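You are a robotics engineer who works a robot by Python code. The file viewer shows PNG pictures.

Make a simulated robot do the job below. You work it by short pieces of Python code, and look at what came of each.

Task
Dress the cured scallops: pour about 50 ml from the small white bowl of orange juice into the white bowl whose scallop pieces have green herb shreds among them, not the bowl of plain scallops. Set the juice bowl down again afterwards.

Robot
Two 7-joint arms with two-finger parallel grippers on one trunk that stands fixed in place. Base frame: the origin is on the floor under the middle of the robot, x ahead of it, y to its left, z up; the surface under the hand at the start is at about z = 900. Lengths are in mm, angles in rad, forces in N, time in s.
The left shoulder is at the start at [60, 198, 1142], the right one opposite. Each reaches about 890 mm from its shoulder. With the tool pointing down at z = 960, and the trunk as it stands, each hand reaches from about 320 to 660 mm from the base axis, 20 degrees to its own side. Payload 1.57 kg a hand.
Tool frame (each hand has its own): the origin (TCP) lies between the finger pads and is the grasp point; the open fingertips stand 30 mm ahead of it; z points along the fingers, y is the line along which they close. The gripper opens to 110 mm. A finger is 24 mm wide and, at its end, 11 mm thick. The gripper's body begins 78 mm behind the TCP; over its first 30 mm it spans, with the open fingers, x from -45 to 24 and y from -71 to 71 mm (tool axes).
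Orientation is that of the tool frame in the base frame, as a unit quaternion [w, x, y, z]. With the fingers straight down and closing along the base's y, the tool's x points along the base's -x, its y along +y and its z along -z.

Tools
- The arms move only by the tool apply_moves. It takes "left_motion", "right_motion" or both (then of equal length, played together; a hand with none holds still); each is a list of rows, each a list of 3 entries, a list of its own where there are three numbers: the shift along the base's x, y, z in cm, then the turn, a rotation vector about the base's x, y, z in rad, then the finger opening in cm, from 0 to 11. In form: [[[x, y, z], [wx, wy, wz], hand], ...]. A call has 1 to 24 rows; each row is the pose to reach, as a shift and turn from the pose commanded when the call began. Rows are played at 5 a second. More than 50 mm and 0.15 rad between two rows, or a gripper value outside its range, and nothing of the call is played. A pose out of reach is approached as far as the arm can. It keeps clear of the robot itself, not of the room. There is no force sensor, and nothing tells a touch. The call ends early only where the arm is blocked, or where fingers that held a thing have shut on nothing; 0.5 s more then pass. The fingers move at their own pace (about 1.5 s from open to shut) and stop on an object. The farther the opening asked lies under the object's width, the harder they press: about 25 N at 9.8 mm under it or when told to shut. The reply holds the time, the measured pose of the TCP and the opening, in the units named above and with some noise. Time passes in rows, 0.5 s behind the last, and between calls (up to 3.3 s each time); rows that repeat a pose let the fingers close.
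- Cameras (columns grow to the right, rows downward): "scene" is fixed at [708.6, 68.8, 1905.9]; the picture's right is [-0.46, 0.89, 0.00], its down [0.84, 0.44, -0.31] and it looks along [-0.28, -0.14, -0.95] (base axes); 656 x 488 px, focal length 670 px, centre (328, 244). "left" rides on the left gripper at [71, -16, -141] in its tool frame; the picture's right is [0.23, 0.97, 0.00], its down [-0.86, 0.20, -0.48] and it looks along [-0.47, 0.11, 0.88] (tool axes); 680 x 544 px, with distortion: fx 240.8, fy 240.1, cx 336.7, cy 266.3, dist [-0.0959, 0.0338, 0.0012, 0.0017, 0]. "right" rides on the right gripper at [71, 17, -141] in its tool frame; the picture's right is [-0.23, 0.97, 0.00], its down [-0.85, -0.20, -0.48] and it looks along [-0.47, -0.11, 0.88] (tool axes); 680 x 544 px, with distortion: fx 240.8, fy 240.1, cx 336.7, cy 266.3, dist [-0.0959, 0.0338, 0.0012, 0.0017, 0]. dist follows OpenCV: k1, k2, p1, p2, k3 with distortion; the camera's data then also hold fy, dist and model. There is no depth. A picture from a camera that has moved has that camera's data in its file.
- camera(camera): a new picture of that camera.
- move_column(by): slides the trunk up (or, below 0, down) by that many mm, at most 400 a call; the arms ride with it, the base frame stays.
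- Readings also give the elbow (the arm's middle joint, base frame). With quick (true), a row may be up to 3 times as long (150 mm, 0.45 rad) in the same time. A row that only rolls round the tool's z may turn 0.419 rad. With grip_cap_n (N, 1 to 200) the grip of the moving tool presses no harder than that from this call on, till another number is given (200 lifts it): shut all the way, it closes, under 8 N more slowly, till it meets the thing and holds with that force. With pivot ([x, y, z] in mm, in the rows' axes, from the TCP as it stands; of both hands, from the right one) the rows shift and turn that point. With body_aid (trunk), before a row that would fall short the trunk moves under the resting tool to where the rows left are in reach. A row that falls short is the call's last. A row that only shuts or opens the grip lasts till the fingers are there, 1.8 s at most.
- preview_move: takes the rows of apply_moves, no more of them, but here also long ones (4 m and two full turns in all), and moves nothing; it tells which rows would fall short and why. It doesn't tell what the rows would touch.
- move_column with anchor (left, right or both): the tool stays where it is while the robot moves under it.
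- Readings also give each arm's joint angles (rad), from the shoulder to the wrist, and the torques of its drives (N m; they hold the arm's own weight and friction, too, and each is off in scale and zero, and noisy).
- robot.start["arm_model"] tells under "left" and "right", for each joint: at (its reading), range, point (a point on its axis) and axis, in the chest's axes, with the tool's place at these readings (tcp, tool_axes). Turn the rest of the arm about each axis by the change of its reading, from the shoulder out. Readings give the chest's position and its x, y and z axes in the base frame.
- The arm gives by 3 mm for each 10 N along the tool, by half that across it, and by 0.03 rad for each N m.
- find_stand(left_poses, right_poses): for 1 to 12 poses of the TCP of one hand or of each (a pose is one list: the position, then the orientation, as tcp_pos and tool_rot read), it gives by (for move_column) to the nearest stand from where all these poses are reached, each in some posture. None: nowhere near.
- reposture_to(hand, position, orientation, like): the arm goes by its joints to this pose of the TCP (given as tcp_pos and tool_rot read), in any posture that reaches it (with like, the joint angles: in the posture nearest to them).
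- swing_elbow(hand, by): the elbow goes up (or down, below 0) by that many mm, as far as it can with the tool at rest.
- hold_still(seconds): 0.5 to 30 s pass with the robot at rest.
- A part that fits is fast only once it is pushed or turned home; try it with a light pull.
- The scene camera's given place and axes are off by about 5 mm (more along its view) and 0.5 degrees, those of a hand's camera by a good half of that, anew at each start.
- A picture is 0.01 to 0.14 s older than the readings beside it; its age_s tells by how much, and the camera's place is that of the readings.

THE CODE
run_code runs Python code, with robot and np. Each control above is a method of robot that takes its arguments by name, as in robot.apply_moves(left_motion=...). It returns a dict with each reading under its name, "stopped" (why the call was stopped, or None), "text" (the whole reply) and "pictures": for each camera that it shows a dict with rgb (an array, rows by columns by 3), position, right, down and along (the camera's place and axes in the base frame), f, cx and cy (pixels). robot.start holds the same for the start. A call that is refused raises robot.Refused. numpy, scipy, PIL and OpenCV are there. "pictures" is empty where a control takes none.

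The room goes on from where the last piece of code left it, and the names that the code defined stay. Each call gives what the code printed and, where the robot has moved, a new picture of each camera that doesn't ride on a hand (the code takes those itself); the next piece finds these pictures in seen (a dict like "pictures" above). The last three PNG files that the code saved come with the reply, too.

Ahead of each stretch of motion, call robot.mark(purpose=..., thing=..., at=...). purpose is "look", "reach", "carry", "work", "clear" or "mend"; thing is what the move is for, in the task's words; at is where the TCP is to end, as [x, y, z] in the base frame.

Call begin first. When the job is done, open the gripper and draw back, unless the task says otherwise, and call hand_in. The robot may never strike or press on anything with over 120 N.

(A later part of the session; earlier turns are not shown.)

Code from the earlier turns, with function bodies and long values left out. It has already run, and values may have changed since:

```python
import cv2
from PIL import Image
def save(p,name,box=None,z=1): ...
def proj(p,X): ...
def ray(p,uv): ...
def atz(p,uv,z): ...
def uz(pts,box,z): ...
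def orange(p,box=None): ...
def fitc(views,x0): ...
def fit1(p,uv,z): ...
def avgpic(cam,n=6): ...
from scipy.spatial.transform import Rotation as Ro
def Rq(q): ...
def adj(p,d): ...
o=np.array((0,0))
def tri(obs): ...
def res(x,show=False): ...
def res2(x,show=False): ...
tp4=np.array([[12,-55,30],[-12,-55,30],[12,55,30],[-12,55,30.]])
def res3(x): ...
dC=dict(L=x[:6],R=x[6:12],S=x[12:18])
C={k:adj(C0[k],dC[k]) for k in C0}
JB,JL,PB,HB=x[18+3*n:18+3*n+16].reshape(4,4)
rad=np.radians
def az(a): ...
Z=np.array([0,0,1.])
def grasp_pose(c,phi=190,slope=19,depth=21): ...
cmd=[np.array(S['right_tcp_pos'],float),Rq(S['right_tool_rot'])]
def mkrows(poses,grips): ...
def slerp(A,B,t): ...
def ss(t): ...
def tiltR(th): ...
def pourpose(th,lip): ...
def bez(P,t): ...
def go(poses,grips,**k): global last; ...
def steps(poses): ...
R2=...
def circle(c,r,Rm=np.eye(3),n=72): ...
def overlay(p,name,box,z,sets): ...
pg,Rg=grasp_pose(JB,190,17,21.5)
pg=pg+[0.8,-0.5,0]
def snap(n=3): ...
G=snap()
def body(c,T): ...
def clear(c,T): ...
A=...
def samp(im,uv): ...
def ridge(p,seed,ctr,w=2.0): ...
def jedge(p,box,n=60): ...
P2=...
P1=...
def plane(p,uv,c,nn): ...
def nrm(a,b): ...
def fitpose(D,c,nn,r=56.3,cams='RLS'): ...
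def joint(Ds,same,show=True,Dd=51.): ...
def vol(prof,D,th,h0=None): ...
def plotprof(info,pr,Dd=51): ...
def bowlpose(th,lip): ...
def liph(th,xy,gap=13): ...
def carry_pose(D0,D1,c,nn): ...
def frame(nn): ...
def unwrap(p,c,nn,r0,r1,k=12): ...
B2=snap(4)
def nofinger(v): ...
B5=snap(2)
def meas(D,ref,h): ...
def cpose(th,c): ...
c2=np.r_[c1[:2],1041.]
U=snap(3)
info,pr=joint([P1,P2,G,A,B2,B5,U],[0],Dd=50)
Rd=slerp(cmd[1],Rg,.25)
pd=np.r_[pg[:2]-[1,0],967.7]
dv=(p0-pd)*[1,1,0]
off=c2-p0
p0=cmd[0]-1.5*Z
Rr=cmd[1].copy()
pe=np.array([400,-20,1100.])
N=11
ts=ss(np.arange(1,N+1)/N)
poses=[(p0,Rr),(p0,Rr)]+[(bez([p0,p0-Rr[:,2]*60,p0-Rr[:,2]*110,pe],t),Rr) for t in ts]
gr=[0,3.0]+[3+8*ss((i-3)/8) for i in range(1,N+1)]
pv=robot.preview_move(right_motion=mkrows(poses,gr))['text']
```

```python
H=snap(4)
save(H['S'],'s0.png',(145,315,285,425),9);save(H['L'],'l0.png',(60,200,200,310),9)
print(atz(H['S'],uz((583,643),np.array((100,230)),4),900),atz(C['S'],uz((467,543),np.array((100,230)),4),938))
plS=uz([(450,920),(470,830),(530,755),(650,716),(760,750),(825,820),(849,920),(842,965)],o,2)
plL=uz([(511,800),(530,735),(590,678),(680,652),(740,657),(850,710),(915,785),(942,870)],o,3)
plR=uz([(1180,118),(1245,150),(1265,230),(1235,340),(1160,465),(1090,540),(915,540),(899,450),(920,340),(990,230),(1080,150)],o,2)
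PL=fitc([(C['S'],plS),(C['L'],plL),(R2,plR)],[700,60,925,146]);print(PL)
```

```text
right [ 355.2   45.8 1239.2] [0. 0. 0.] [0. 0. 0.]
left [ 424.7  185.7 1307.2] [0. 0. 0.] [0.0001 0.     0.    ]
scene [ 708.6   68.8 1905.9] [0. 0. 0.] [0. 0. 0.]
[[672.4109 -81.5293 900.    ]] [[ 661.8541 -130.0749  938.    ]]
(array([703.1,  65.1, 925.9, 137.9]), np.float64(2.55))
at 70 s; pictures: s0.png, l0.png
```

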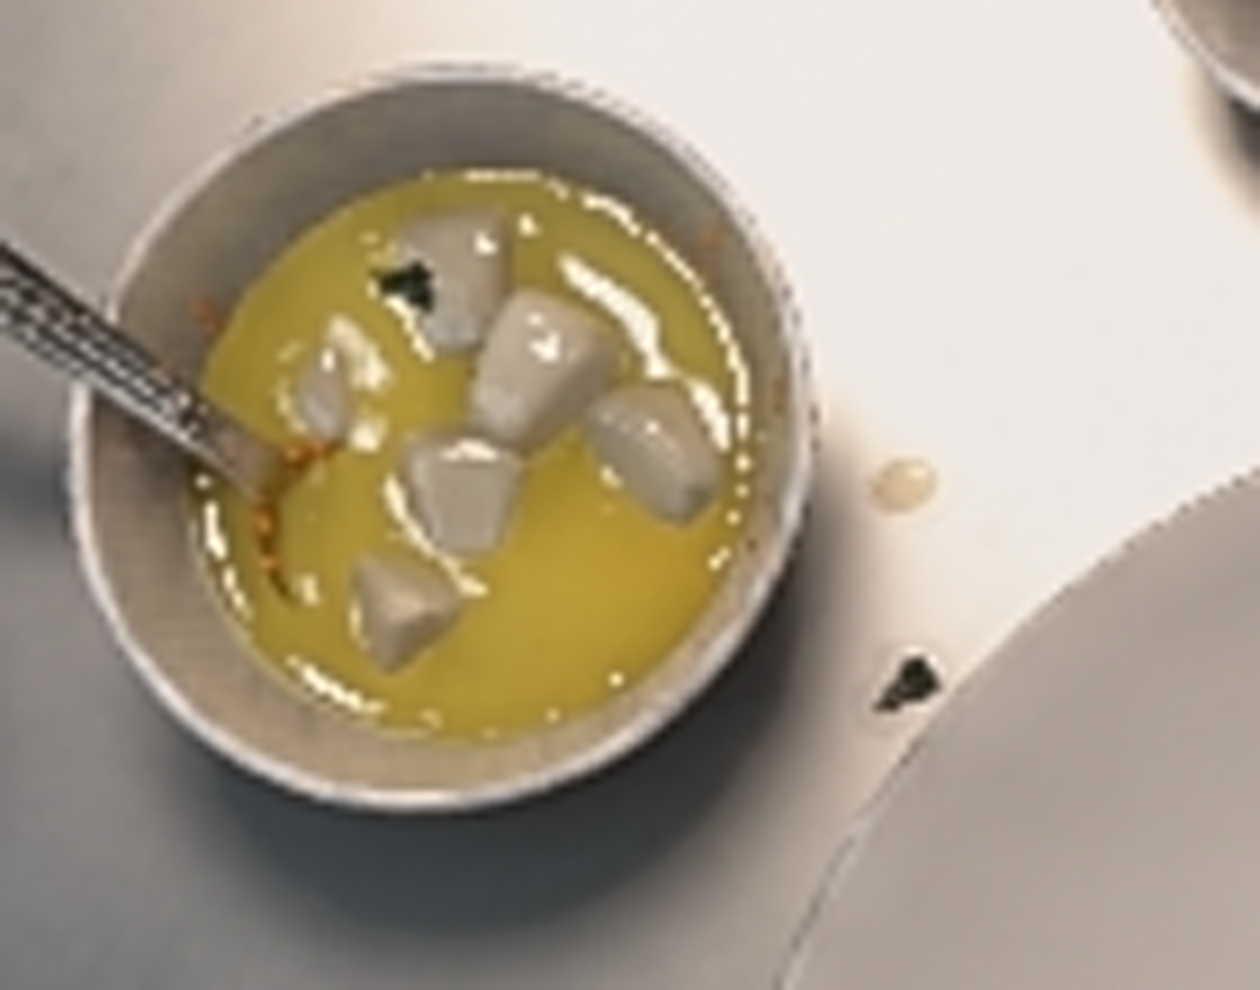

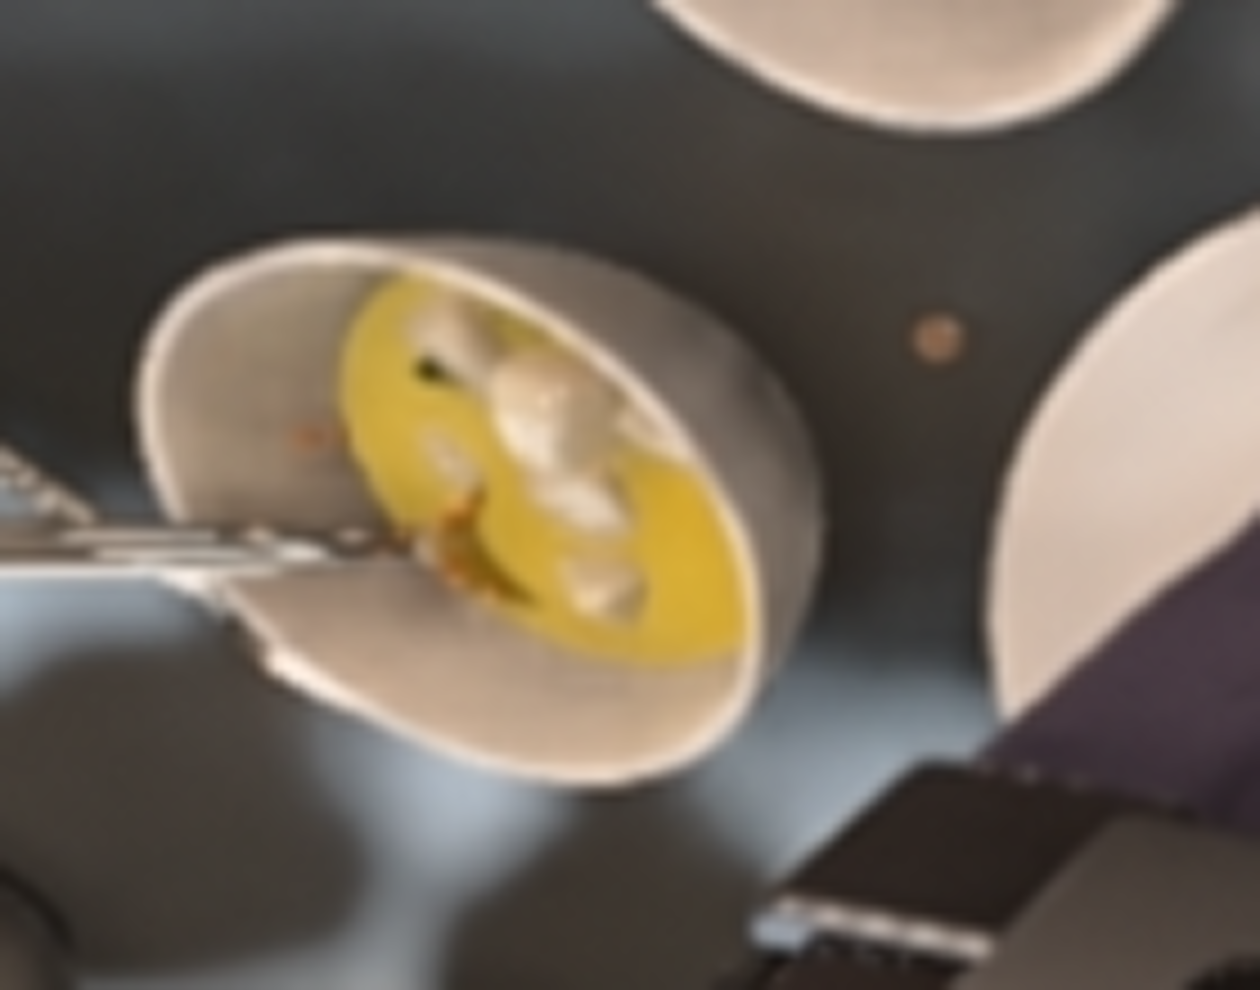

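```python
herb=atz(H['S'],uz((911,683),np.array((145,315)),9),900.5)[0]
pe_=atz(H['S'],uz([(780,985),(840,850),(920,735),(1000,645),(1100,560),(1250,468)],np.array((145,315)),9),926)
PLc=fit1(C['S'],np.r_[plS,uz([(780,985),(840,850),(920,735),(1000,645),(1100,560),(1250,468)],np.array((145,315)),9)],926)
print(herb,PLc,np.hypot(*(herb[:2]-PLc[0][:2]))-PLc[0][2],np.hypot(*(herb[:2]-HB[:2]))-58)
PLc=PLc[0]
def pinch(xaz,side,fwd,off,h=0):
    xx=az(xaz);R0_=np.c_[xx,np.cross(-Z,xx),-Z]
    Rm=Ro.from_rotvec(np.cross(Z,xx)*rad(side)).as_matrix()@Ro.from_rotvec(np.cross(Z,az(xaz+90))*rad(fwd)).as_matrix()@R0_
    tip=np.r_[herb[:2],900+h]-off*xx
    return tip-30*Rm[:,2],Rm
obst=dict(plate=circle(np.r_[PLc[:2],926],PLc[2],n=1500),bowl=circle(HB,57.8,n=700))
def fclear(p,Rm,gap):
    out={}
    for k,X in obst.items():
        q=(X-p)@Rm;th=np.interp(q[:,2],[-78,5,8,30],[28,18,11,11])
        dx=np.abs(q[:,0])-12;dy=np.maximum(np.abs(q[:,1])-gap/2-th,gap/2-np.abs(q[:,1]));dz=q[:,2]-30
        d=np.c_[dx,dy,dz];out[k]=round(float((np.linalg.norm(d.clip(0),axis=1)+d.max(1).clip(None,0)).min()),1)
    return out
for side,fwd,off in ((0,0,4),(3,0,5.5),(6,0,7.5),(3,3,5.5),(3,8,5.5)):
    P=pinch(82,side,fwd,off)
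    print(side,fwd,off,fclear(*P,26),fclear(*P,5),robot.preview_move(right_motion=mkrows([(P[0]+75*Z,P[1]),P],2.6))['text'])
```

```text
[672.2459 -80.8796 900.5   ] (array([702.8,  64.6, 138.7]), np.float64(0.79)) 9.953474747631105 17.402289266645113
0 0 4 {'plate': 1.7, 'bowl': 0.7} {'plate': 1.6, 'bowl': 0.7} every row is in reach
3 0 5.5 {'plate': 1.8, 'bowl': 2.2} {'plate': 1.7, 'bowl': 2.2} right hand would fall short: row 1 (row 1: joint 6 at its end (1 is at the shoulder); short by 6.0 mm and 0.017 rad; another posture of the arm reaches the last pose; with body_aid the robot looks for a place from which the rows are in reach)
6 0 7.5 {'plate': 2.3, 'bowl': 3.2} {'plate': 2.3, 'bowl': 3.2} right hand would fall short: row 1 (row 1: joint 6 at its end (1 is at the shoulder); short by 10.0 mm and 0.017 rad; another posture of the arm reaches the last pose; with body_aid the robot looks for a place from which the rows are in reach)
3 3 5.5 {'plate': 1.7, 'bowl': 2.2} {'plate': 1.7, 'bowl': 2.2} every row is in reach
3 8 5.5 {'plate': 1.7, 'bowl': 2.2} {'plate': 1.7, 'bowl': 2.2} every row is in reach
at 74 s; pictures: scene
```

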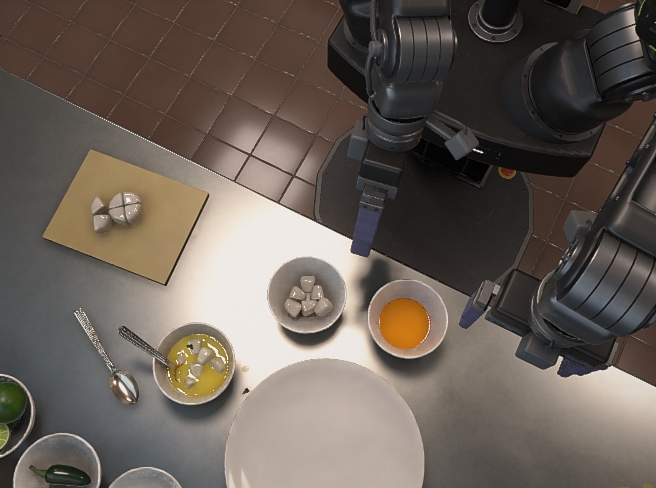

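```python
Pb=pinch(82,4,0.5,6.2);Ph=pinch(82,4,4,6.2-70*np.tan(rad(4)),70)
N=12;ts=ss(np.arange(1,N+1)/N)
poses=[(bez([cmd[0],Ph[0]+[-40,0,60],Ph[0]],t),slerp(cmd[1],Ph[1],t)) for t in ts]
pv=robot.preview_move(right_motion=mkrows(poses+[(Ph[0]+(Pb[0]-Ph[0])*t,slerp(Ph[1],Pb[1],t)) for t in (.25,.5,.75,1)],2.6))['text'];print(pv,steps(poses),Pb,Ph[1][:,2])
if 'every row' in pv:
    robot.mark(purpose='mend',thing='green herb shred on the counter',at=Pb[0].round(1).tolist())
    go(poses,11-8.4*ts)
    M1=snap(3)
    tp=tp4*[1,13/55,1]
    sets=[obst['plate'][::8],obst['bowl'][::8],herb,M1['T'][0]+tp@M1['T'][1].T,Pb[0]+tp@Pb[1].T]
    overlay(M1['R'],'r0.png',(240,130,440,310),6,sets);overlay(M1['L'],'l0.png',(60,200,200,310),9,sets)
```

```text
every row is in reach (np.float64(42.255101298877776), 0.0529233016487763) (array([671.415 , -84.9105, 929.9258]), array([[ 0.1388,  0.9903, -0.0011],
       [ 0.9879, -0.1386, -0.0703],
       [-0.0698,  0.0087, -0.9975]])) [ 0.0594 -0.0786 -0.9951]
stopped None t 80.7 tcp [669.7, -81.0, 1000.5] err [-0.6 -1.2  0.6] [-0.41  0.34  0.04] gap 27.0
[-0.581, 1.182, -0.817, 0.827, 0.312, 1.321, 1.799] [-7.61, -18.97, -2.44, -7.02, 0.0, -0.2, 0.07] [318.5, -101.1, 1276.9] [493.6, 203.3, 1167.0] [2.4, -0.1, 1141.1]
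right [ 689.6   -0.3 1137.9] [0.05 0.   0.08] [0.0004 0.     0.0001]
left [ 424.7  186.  1307.2] [0. 0. 0.] [0. 0. 0.]
scene [ 708.6   68.8 1905.9] [0. 0. 0.] [0. 0. 0.]
at 83 s; pictures: scene, r0.png, l0.png
```

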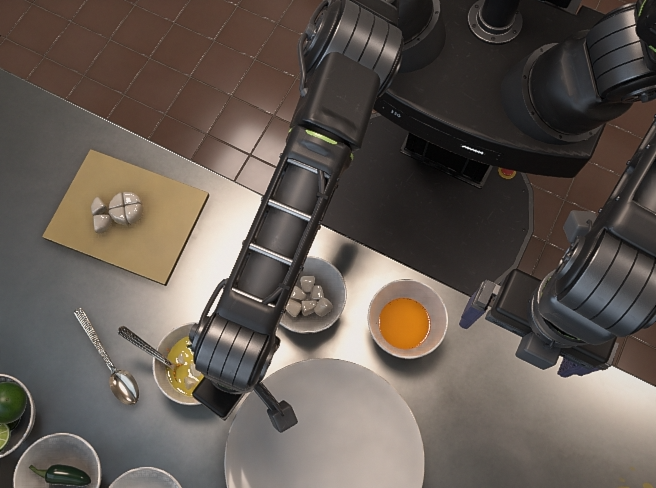

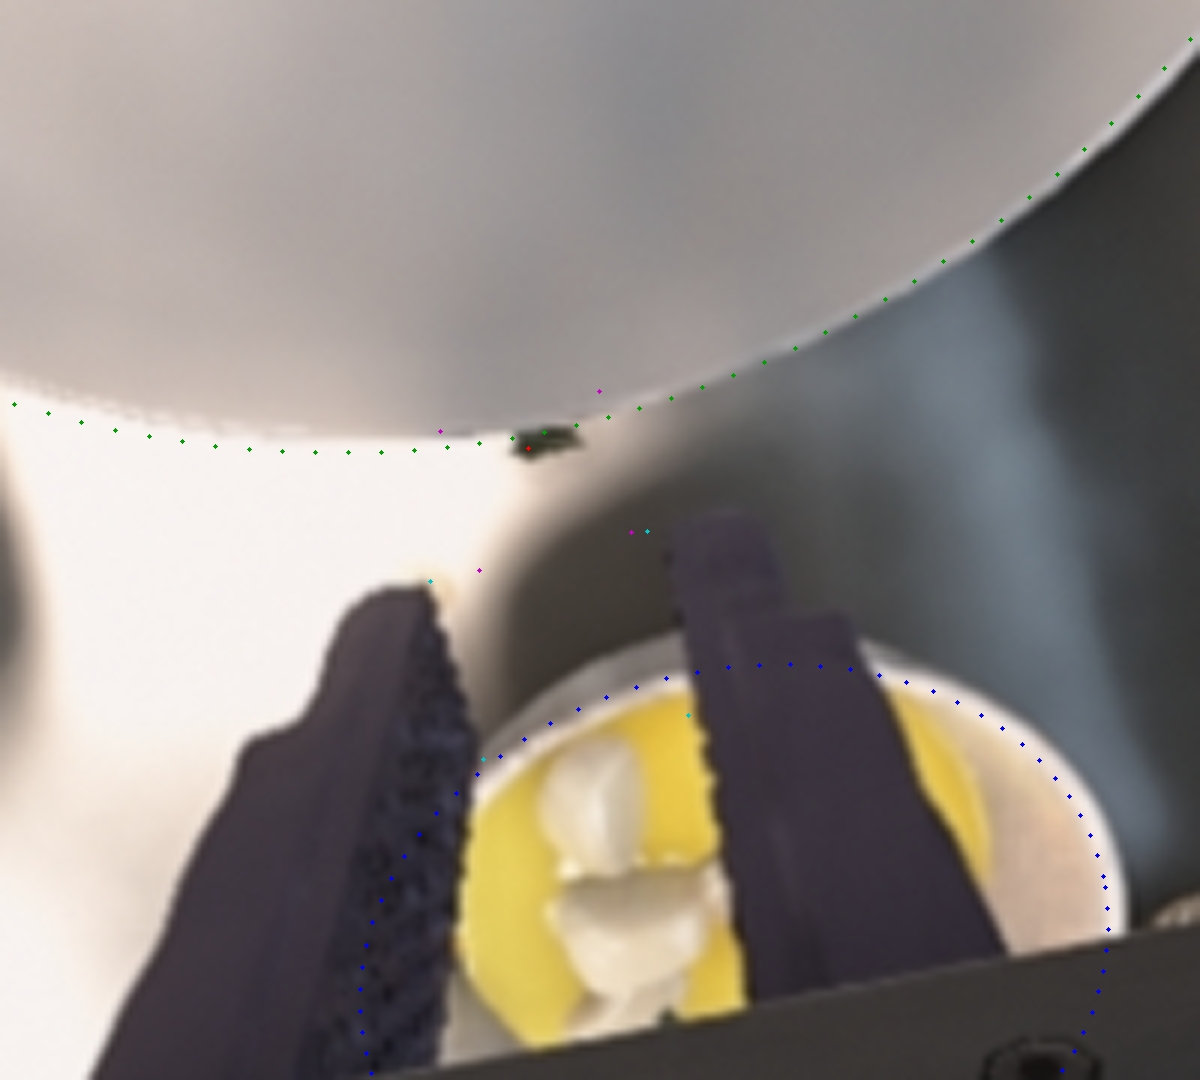

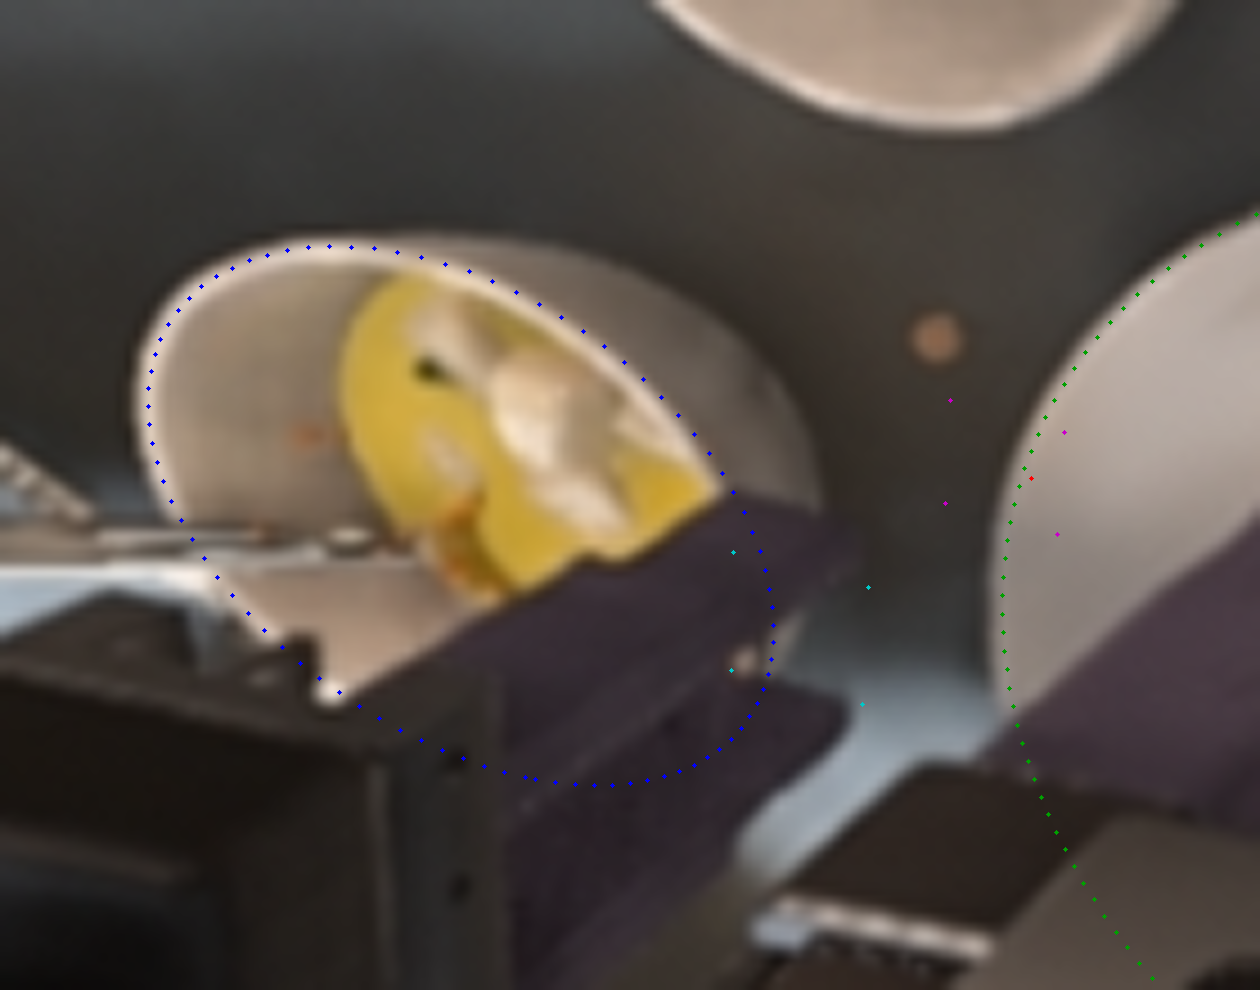

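```python
Pb=(Pb[0]+[1.5,1.2,0],Pb[1])
pm=Pb[0]-Pb[1][:,2]*32
ts=ss(np.arange(1,6)/5)
go([(cmd[0]+(pm-cmd[0])*t,slerp(cmd[1],Pb[1],t)) for t in ts],2.6)
M2=snap(3)
sets=[obst['plate'][::8],obst['bowl'][::8],herb,M2['T'][0]+tp@M2['T'][1].T,Pb[0]+tp@Pb[1].T]
overlay(M2['R'],'r0.png',(240,130,440,310),6,sets);overlay(M2['L'],'l0.png',(60,200,200,310),9,sets)
```

```text
stopped None t 87.8 tcp [671.9, -82.1, 963.2] err [-1.  -0.6  1.4] [-0.36 -0.08  0.03] gap 27.0
[-0.497, 1.278, -0.784, 0.71, 0.33, 1.367, 1.808] [-7.12, -19.04, -1.82, -7.68, -0.06, -0.05, 0.09] [339.9, -104.6, 1244.0] [493.4, 203.3, 1167.1] [2.3, -0.1, 1141.1]
right [ 699.3   -1.2 1097.8] [0.05 0.05 0.05] [0.0002 0.     0.    ]
left [ 424.7  185.9 1307.2] [0. 0. 0.] [0. 0. 0.]
scene [ 708.6   68.8 1905.9] [0. 0. 0.] [0. 0. 0.]
at 90 s; pictures: scene, r0.png, l0.png
```

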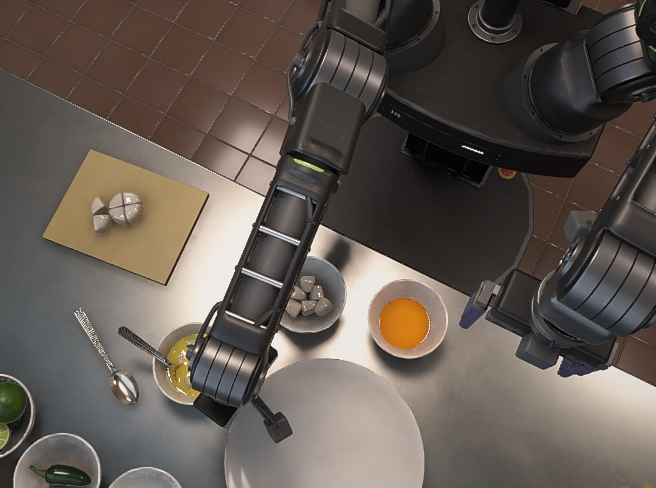

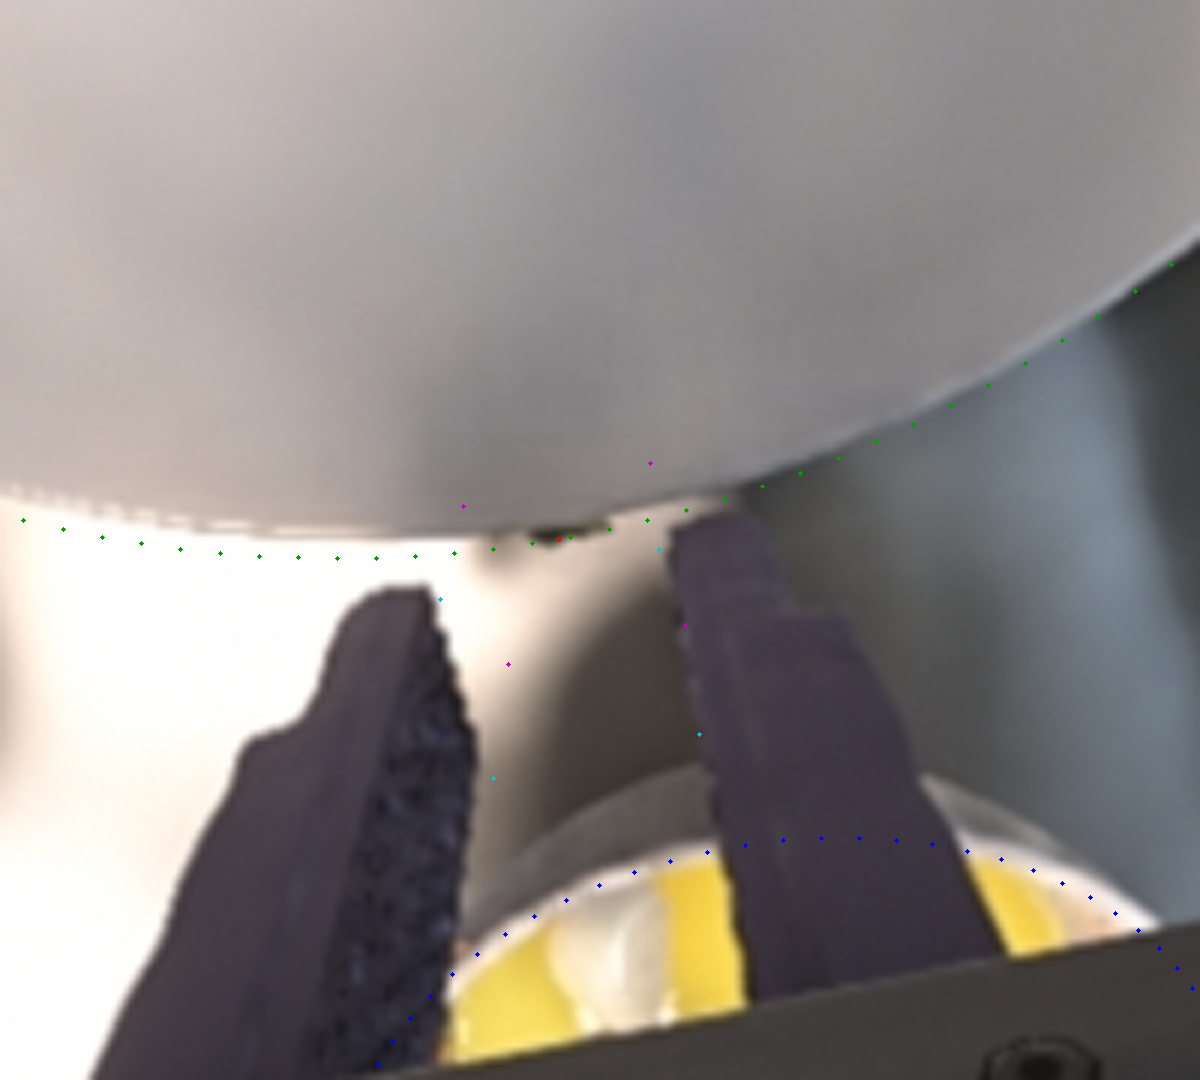

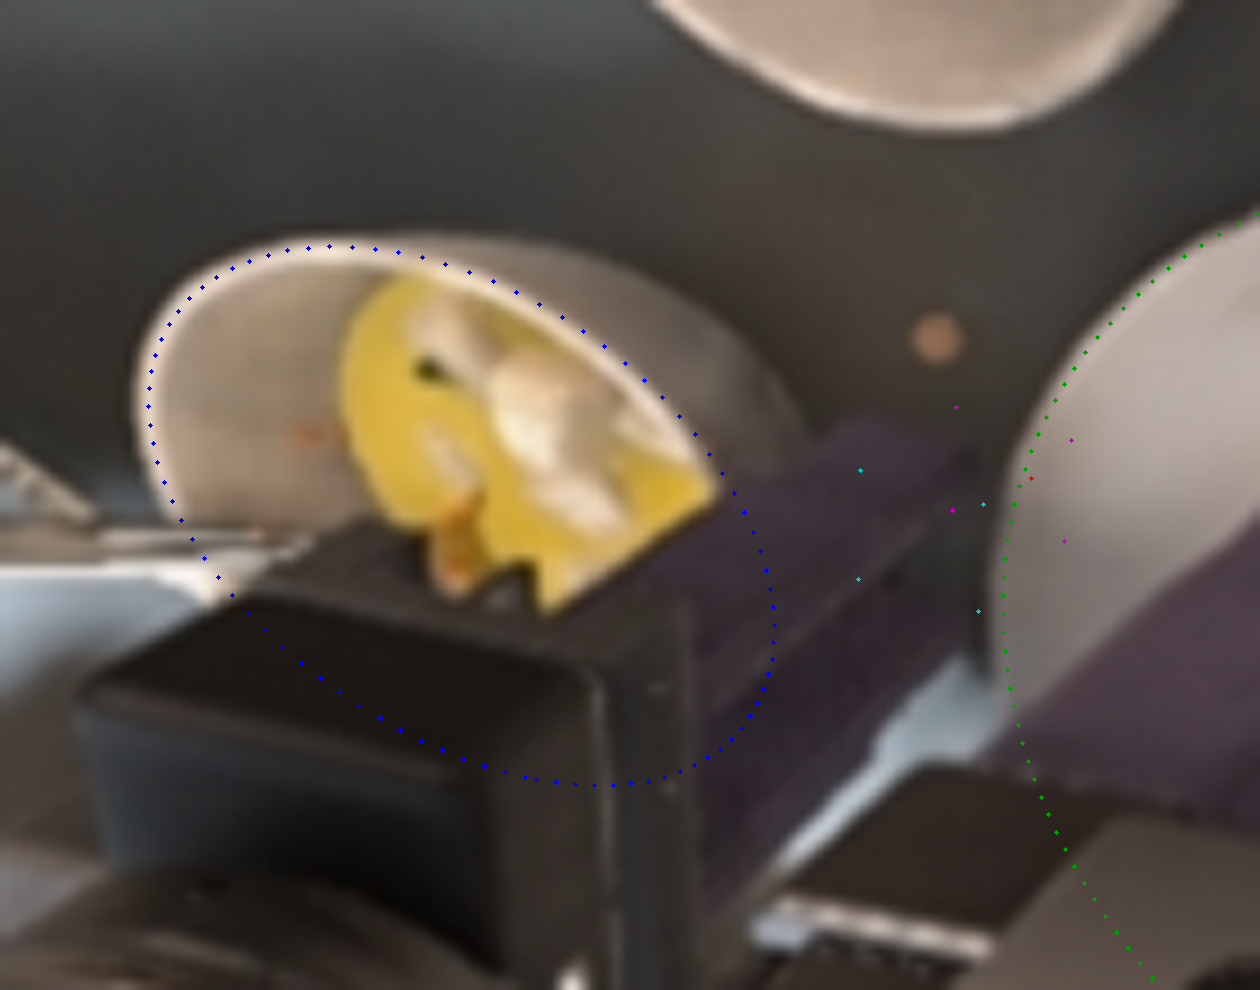

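```python
pb=Pb[0]+[-0.2,-1.3,-1.0];p0=cmd[0]+[-0.2,-1.3,0]
ts=ss(np.arange(1,8)/7)
go([(p0+(pb-p0)*t,Pb[1]) for t in ts],2.6)
M3=snap(3)
sets=[obst['plate'][::8],obst['bowl'][::8],herb,M3['T'][0]+tp@M3['T'][1].T]
overlay(M3['R'],'r0.png',(240,150,440,330),6,sets);overlay(dict(M3['L'],rgb=255*(M3['L']['rgb']/255)**.6),'l0.png',(100,200,210,290),11,sets)
```

```text
stopped None t 95.3 tcp [672.1, -84.5, 930.7] err [-0.6  0.5  1.8] [-0.36 -0.08  0.03] gap 27.0
[-0.487, 1.306, -0.771, 0.752, 0.333, 1.297, 1.799] [-7.22, -18.54, -1.84, -6.57, -0.01, -0.15, 0.07] [341.3, -104.8, 1236.9] [493.3, 203.3, 1167.2] [2.1, -0.1, 1141.1]
right [ 698.8   -4.9 1066.4] [0. 0. 0.] [0.0001 0.0001 0.    ]
left [ 424.6  185.9 1307.2] [0. 0. 0.] [0. 0. 0.]
scene [ 708.6   68.8 1905.9] [0. 0. 0.] [0. 0. 0.]
Traceback (most recent call last):
  File "code31", line 6, in <module>
    overlay(M3['R'],'r0.png',(240,150,440,330),6,sets);overlay(dict(M3['L'],rgb=255*(M3['L']['rgb']/255)**.6),'l0.png',(100,200,210,290),11,sets)
    ~~~~~~~^^^^^^^^^^^^^^^^^^^^^^^^^^^^^^^^^^^^^^^^^^^
  File "code10", line 10, in overlay
    for u in (uv-box[:2]+.5)*z-.5: cv2.circle(im,(int(round(u[0])),int(round(u[1]))),2,col,-1)
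                                   ~~~~~~~~~~^^^^^^^^^^^^^^^^^^^^^^^^^^^^^^^^^^^^^^^^^^^^^^^^^
cv2.error: OpenCV(4.12.0) :-1: error: (-5:Bad argument) in function 'circle'
> Overload resolution failed:
>  - Can't parse 'center'. Sequence item with index 1 has a wrong type
>  - Can't parse 'center'. Sequence item with index 1 has a wrong type
at 98 s; pictures: scene
```

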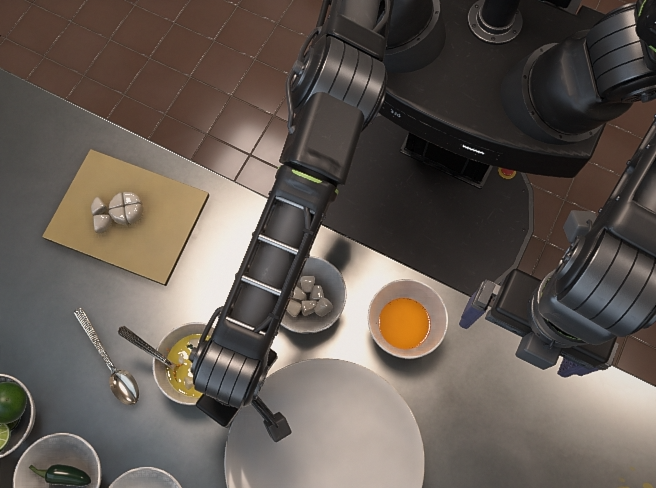

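```python
def gam(p,g=.6): return 255*(np.asarray(p['rgb'],float)/255)**g
save(gam(M3['R'],.75),'r0.png',(270,190,420,320),8);save(gam(M3['L']),'l0.png',(100,200,210,290),11)
```

```text
at 98 s; pictures: r0.png, l0.png
```

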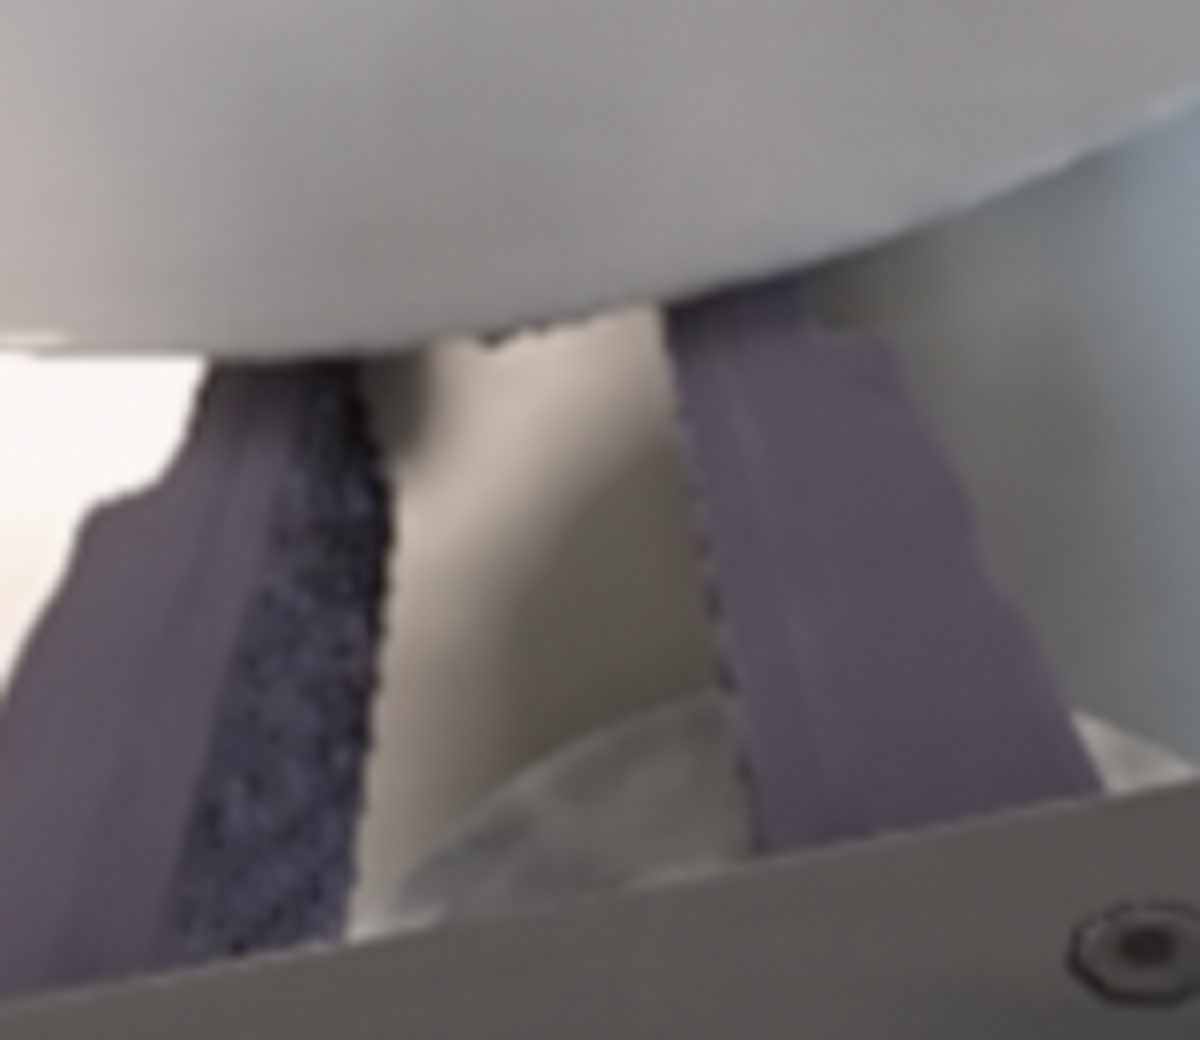

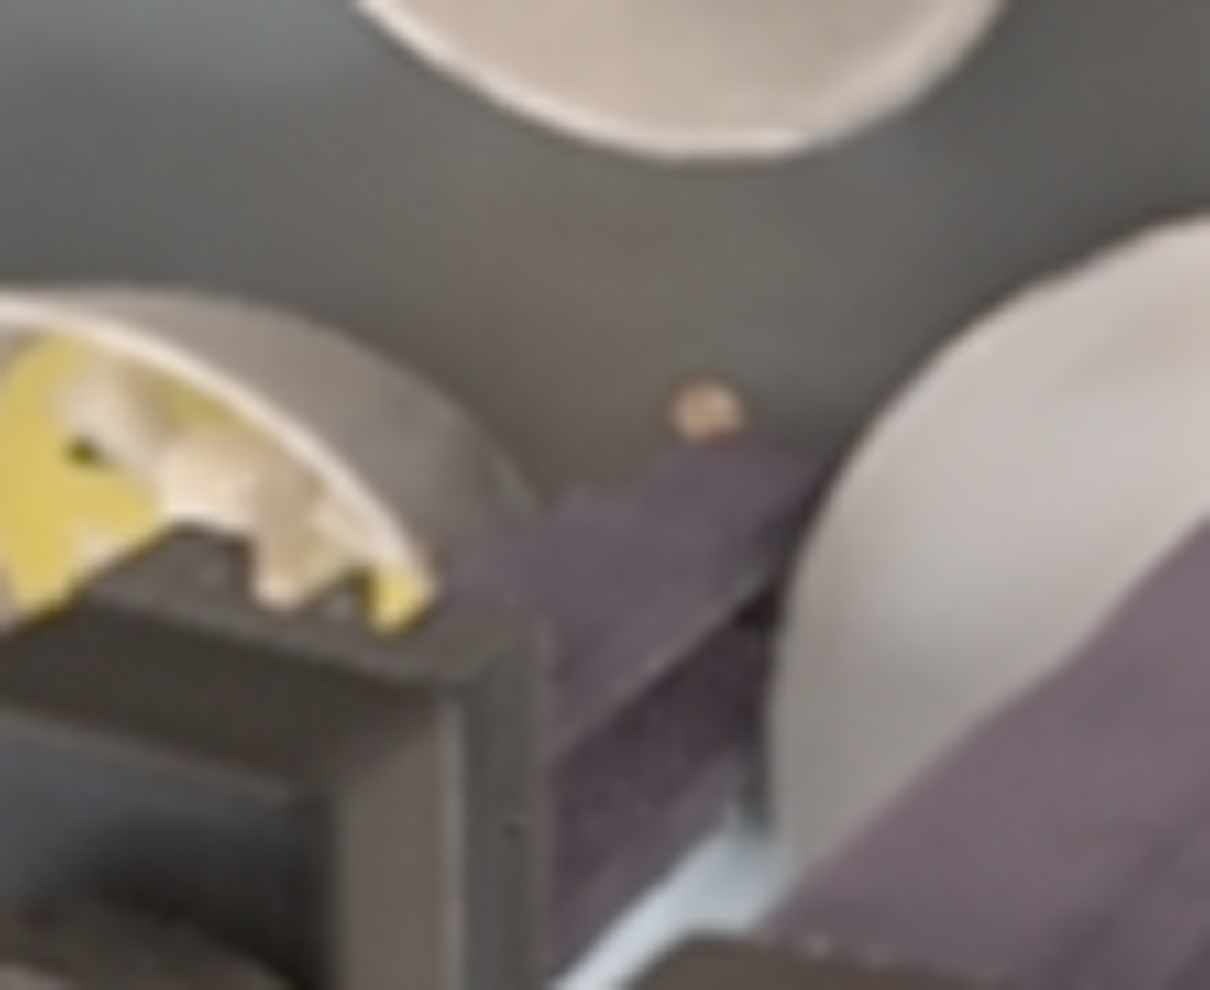

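```python
p0=cmd[0].copy()
go([(p0-Z*d,Pb[1]) for d in (1,2)],2.6)
```

```text
stopped None t 101.7 tcp [672.0, -84.6, 930.7] err [-0.7  0.4  3.8] [-0.2  -0.09  0.03] gap 27.0
[-0.489, 1.302, -0.771, 0.759, 0.335, 1.292, 1.799] [-5.61, -15.56, -1.07, -4.88, -0.02, -0.05, 0.02] [341.8, -103.9, 1234.9] [493.3, 203.4, 1167.2] [2.0, 0.0, 1141.2]
at 102 s; pictures: scene
```

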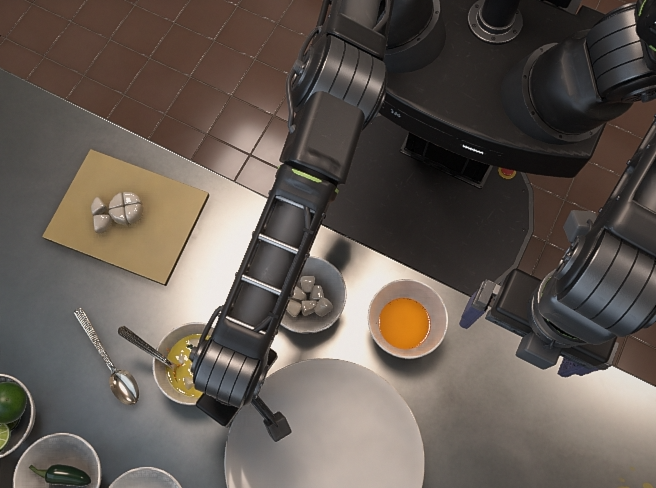

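```python
p0=cmd[0]+1.4*Z
go([(p0,Pb[1])]*2,[2.6,0],grip_cap_n=6)
M4=snap(2)
save(gam(M4['R'],.75),'r0.png',(270,190,420,320),8)
```

```text
stopped None t 107.4 tcp [672.6, -84.7, 931.1] err [-0.1  0.3  2.8] [-0.26  0.16  0.19] gap 0.1
[-0.482, 1.307, -0.768, 0.744, 0.335, 1.302, 1.798] [-6.32, -17.1, -1.5, -6.46, 0.05, 0.06, 0.09] [341.0, -104.6, 1234.6] [493.3, 203.3, 1167.1] [2.1, -0.1, 1141.1]
right [ 698.7   -5.8 1067.1] [0. 0. 0.] [0. 0. 0.]
left [ 424.5  186.  1307.3] [0. 0. 0.] [0.     0.0001 0.    ]
scene [ 708.6   68.8 1905.9] [0. 0. 0.] [0. 0. 0.]
at 109 s; pictures: scene, r0.png
```

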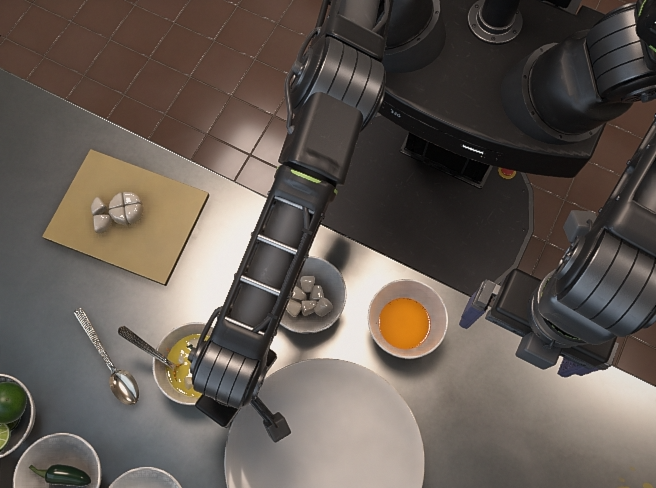

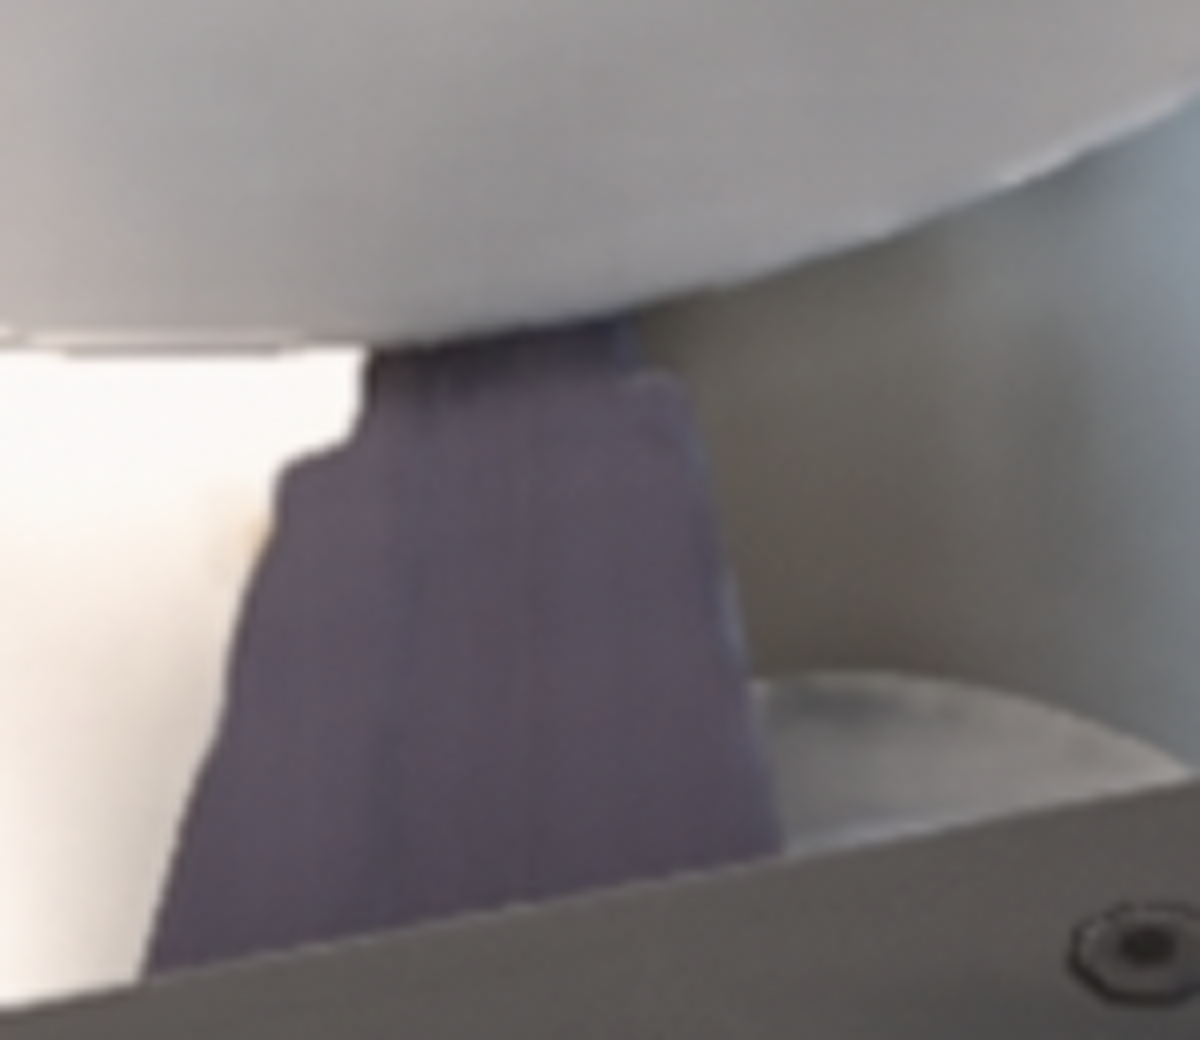

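```python
pb2=cmd[0].copy();pu=pb2-Pb[1][:,2]*74
Ru=slerp(Pb[1],Ph[1],1)
ts=ss(np.arange(1,8)/7)
robot.mark(purpose='mend',thing='green herb shred',at=pu.round(1).tolist())
go([(pb2+(pu-pb2)*t-[2,0,0]*np.array(ss((t-.4)/.6)),slerp(Pb[1],Ru,ss((t-.4)/.6))) for t in ts],0)
M5=snap(3)
save(gam(M5['R'],.75),'r0.png',(240,130,440,310),6);save(gam(M5['L']),'l0.png',(60,200,200,310),9)
```

```text
stopped None t 111.0 tcp [670.0, -80.3, 1003.8] err [-0.8 -0.5  1.7] [-0.09  0.31 -0.03] gap 0.1
[-0.567, 1.178, -0.796, 0.81, 0.298, 1.332, 1.808] [-7.01, -18.08, -1.94, -7.73, -0.05, -0.07, 0.04] [320.9, -105.7, 1276.1] [493.5, 203.3, 1167.1] [2.3, -0.1, 1141.1]
right [ 690.    -1.  1139.7] [0.   0.   0.05] [0. 0. 0.]
left [ 424.7  185.9 1307.3] [0.   0.05 0.  ] [0. 0. 0.]
scene [ 708.6   68.8 1905.9] [0. 0. 0.] [0. 0. 0.]
at 113 s; pictures: scene, r0.png, l0.png
```

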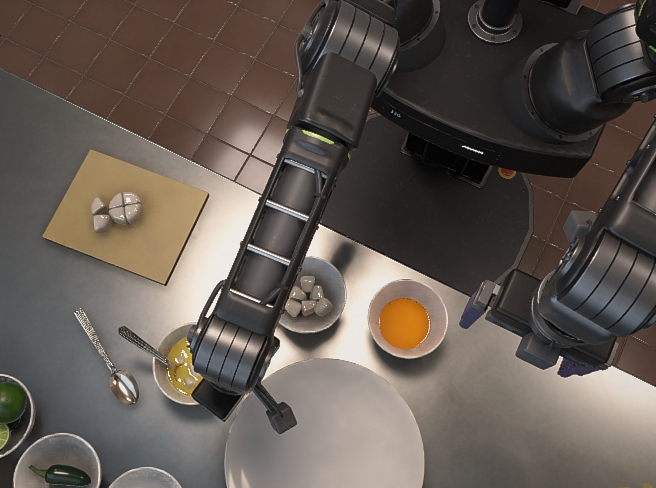

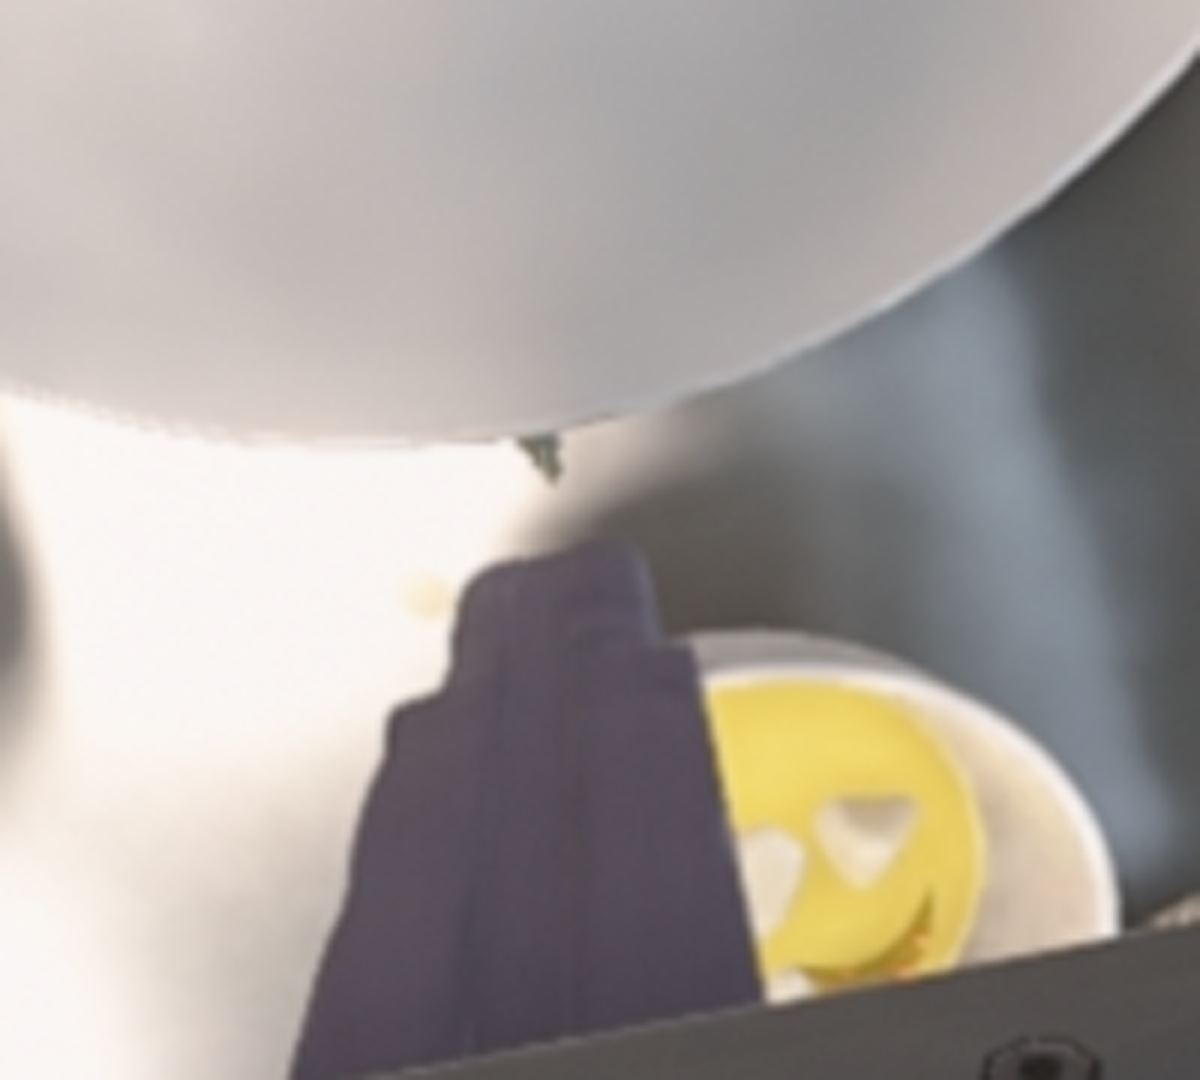

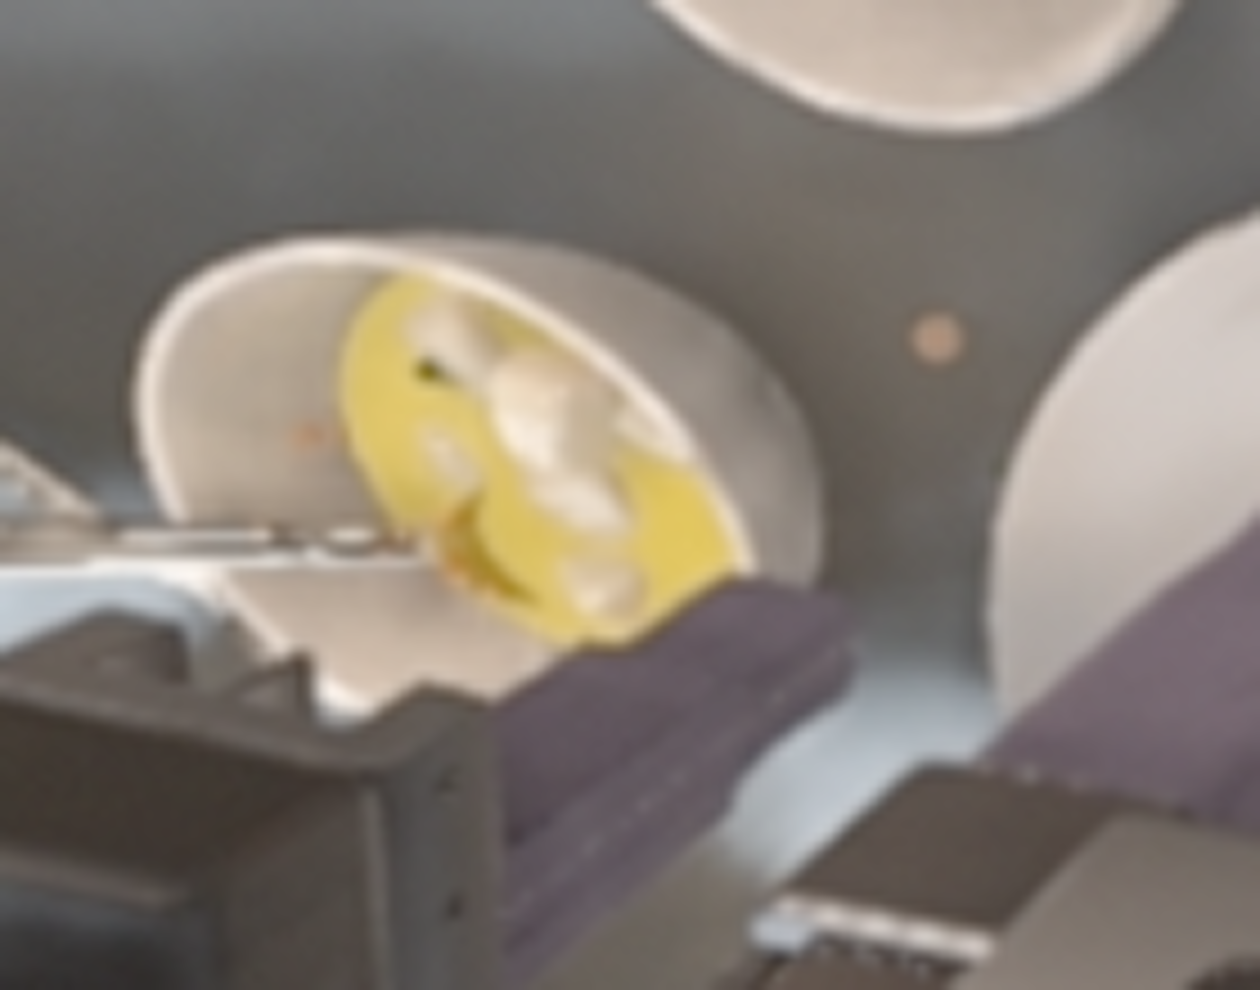

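```python
def ortho(p,c,half=14,k=22,z=900.5):
    g=(np.arange(2*half*k)+.5)/k-half;Y,X=np.meshgrid(g,-g)
    P=np.r_[c[:2],z]+X.reshape(-1,1)*az(82)+Y.reshape(-1,1)*az(-8)
    uv=proj(p,P).reshape(len(g),len(g),2).astype(np.float32)
    im=cv2.remap(np.asarray(p['rgb'],np.float32),uv[...,0],uv[...,1],cv2.INTER_CUBIC).clip(0,255).astype(np.uint8)
    for t in range(-14,15,2): im[::6,min((t+half)*k,len(g)-1)]=(0,0,255) if t else (255,0,0);im[min((t+half)*k,len(g)-1),::6]=(0,0,255) if t else (255,0,0)
    return im
M5b=adj(avgpic('right',8),dC['R'])
Image.fromarray(np.vstack([np.hstack([ortho(H['S'],herb),ortho(M1['R'],herb)]),np.hstack([ortho(M5['R'],herb),ortho(M5b,herb)])])).save('o.png')
```

```text
right [ 690.    -1.  1139.7] [0. 0. 0.] [0. 0. 0.]
at 118 s; pictures: o.png
```

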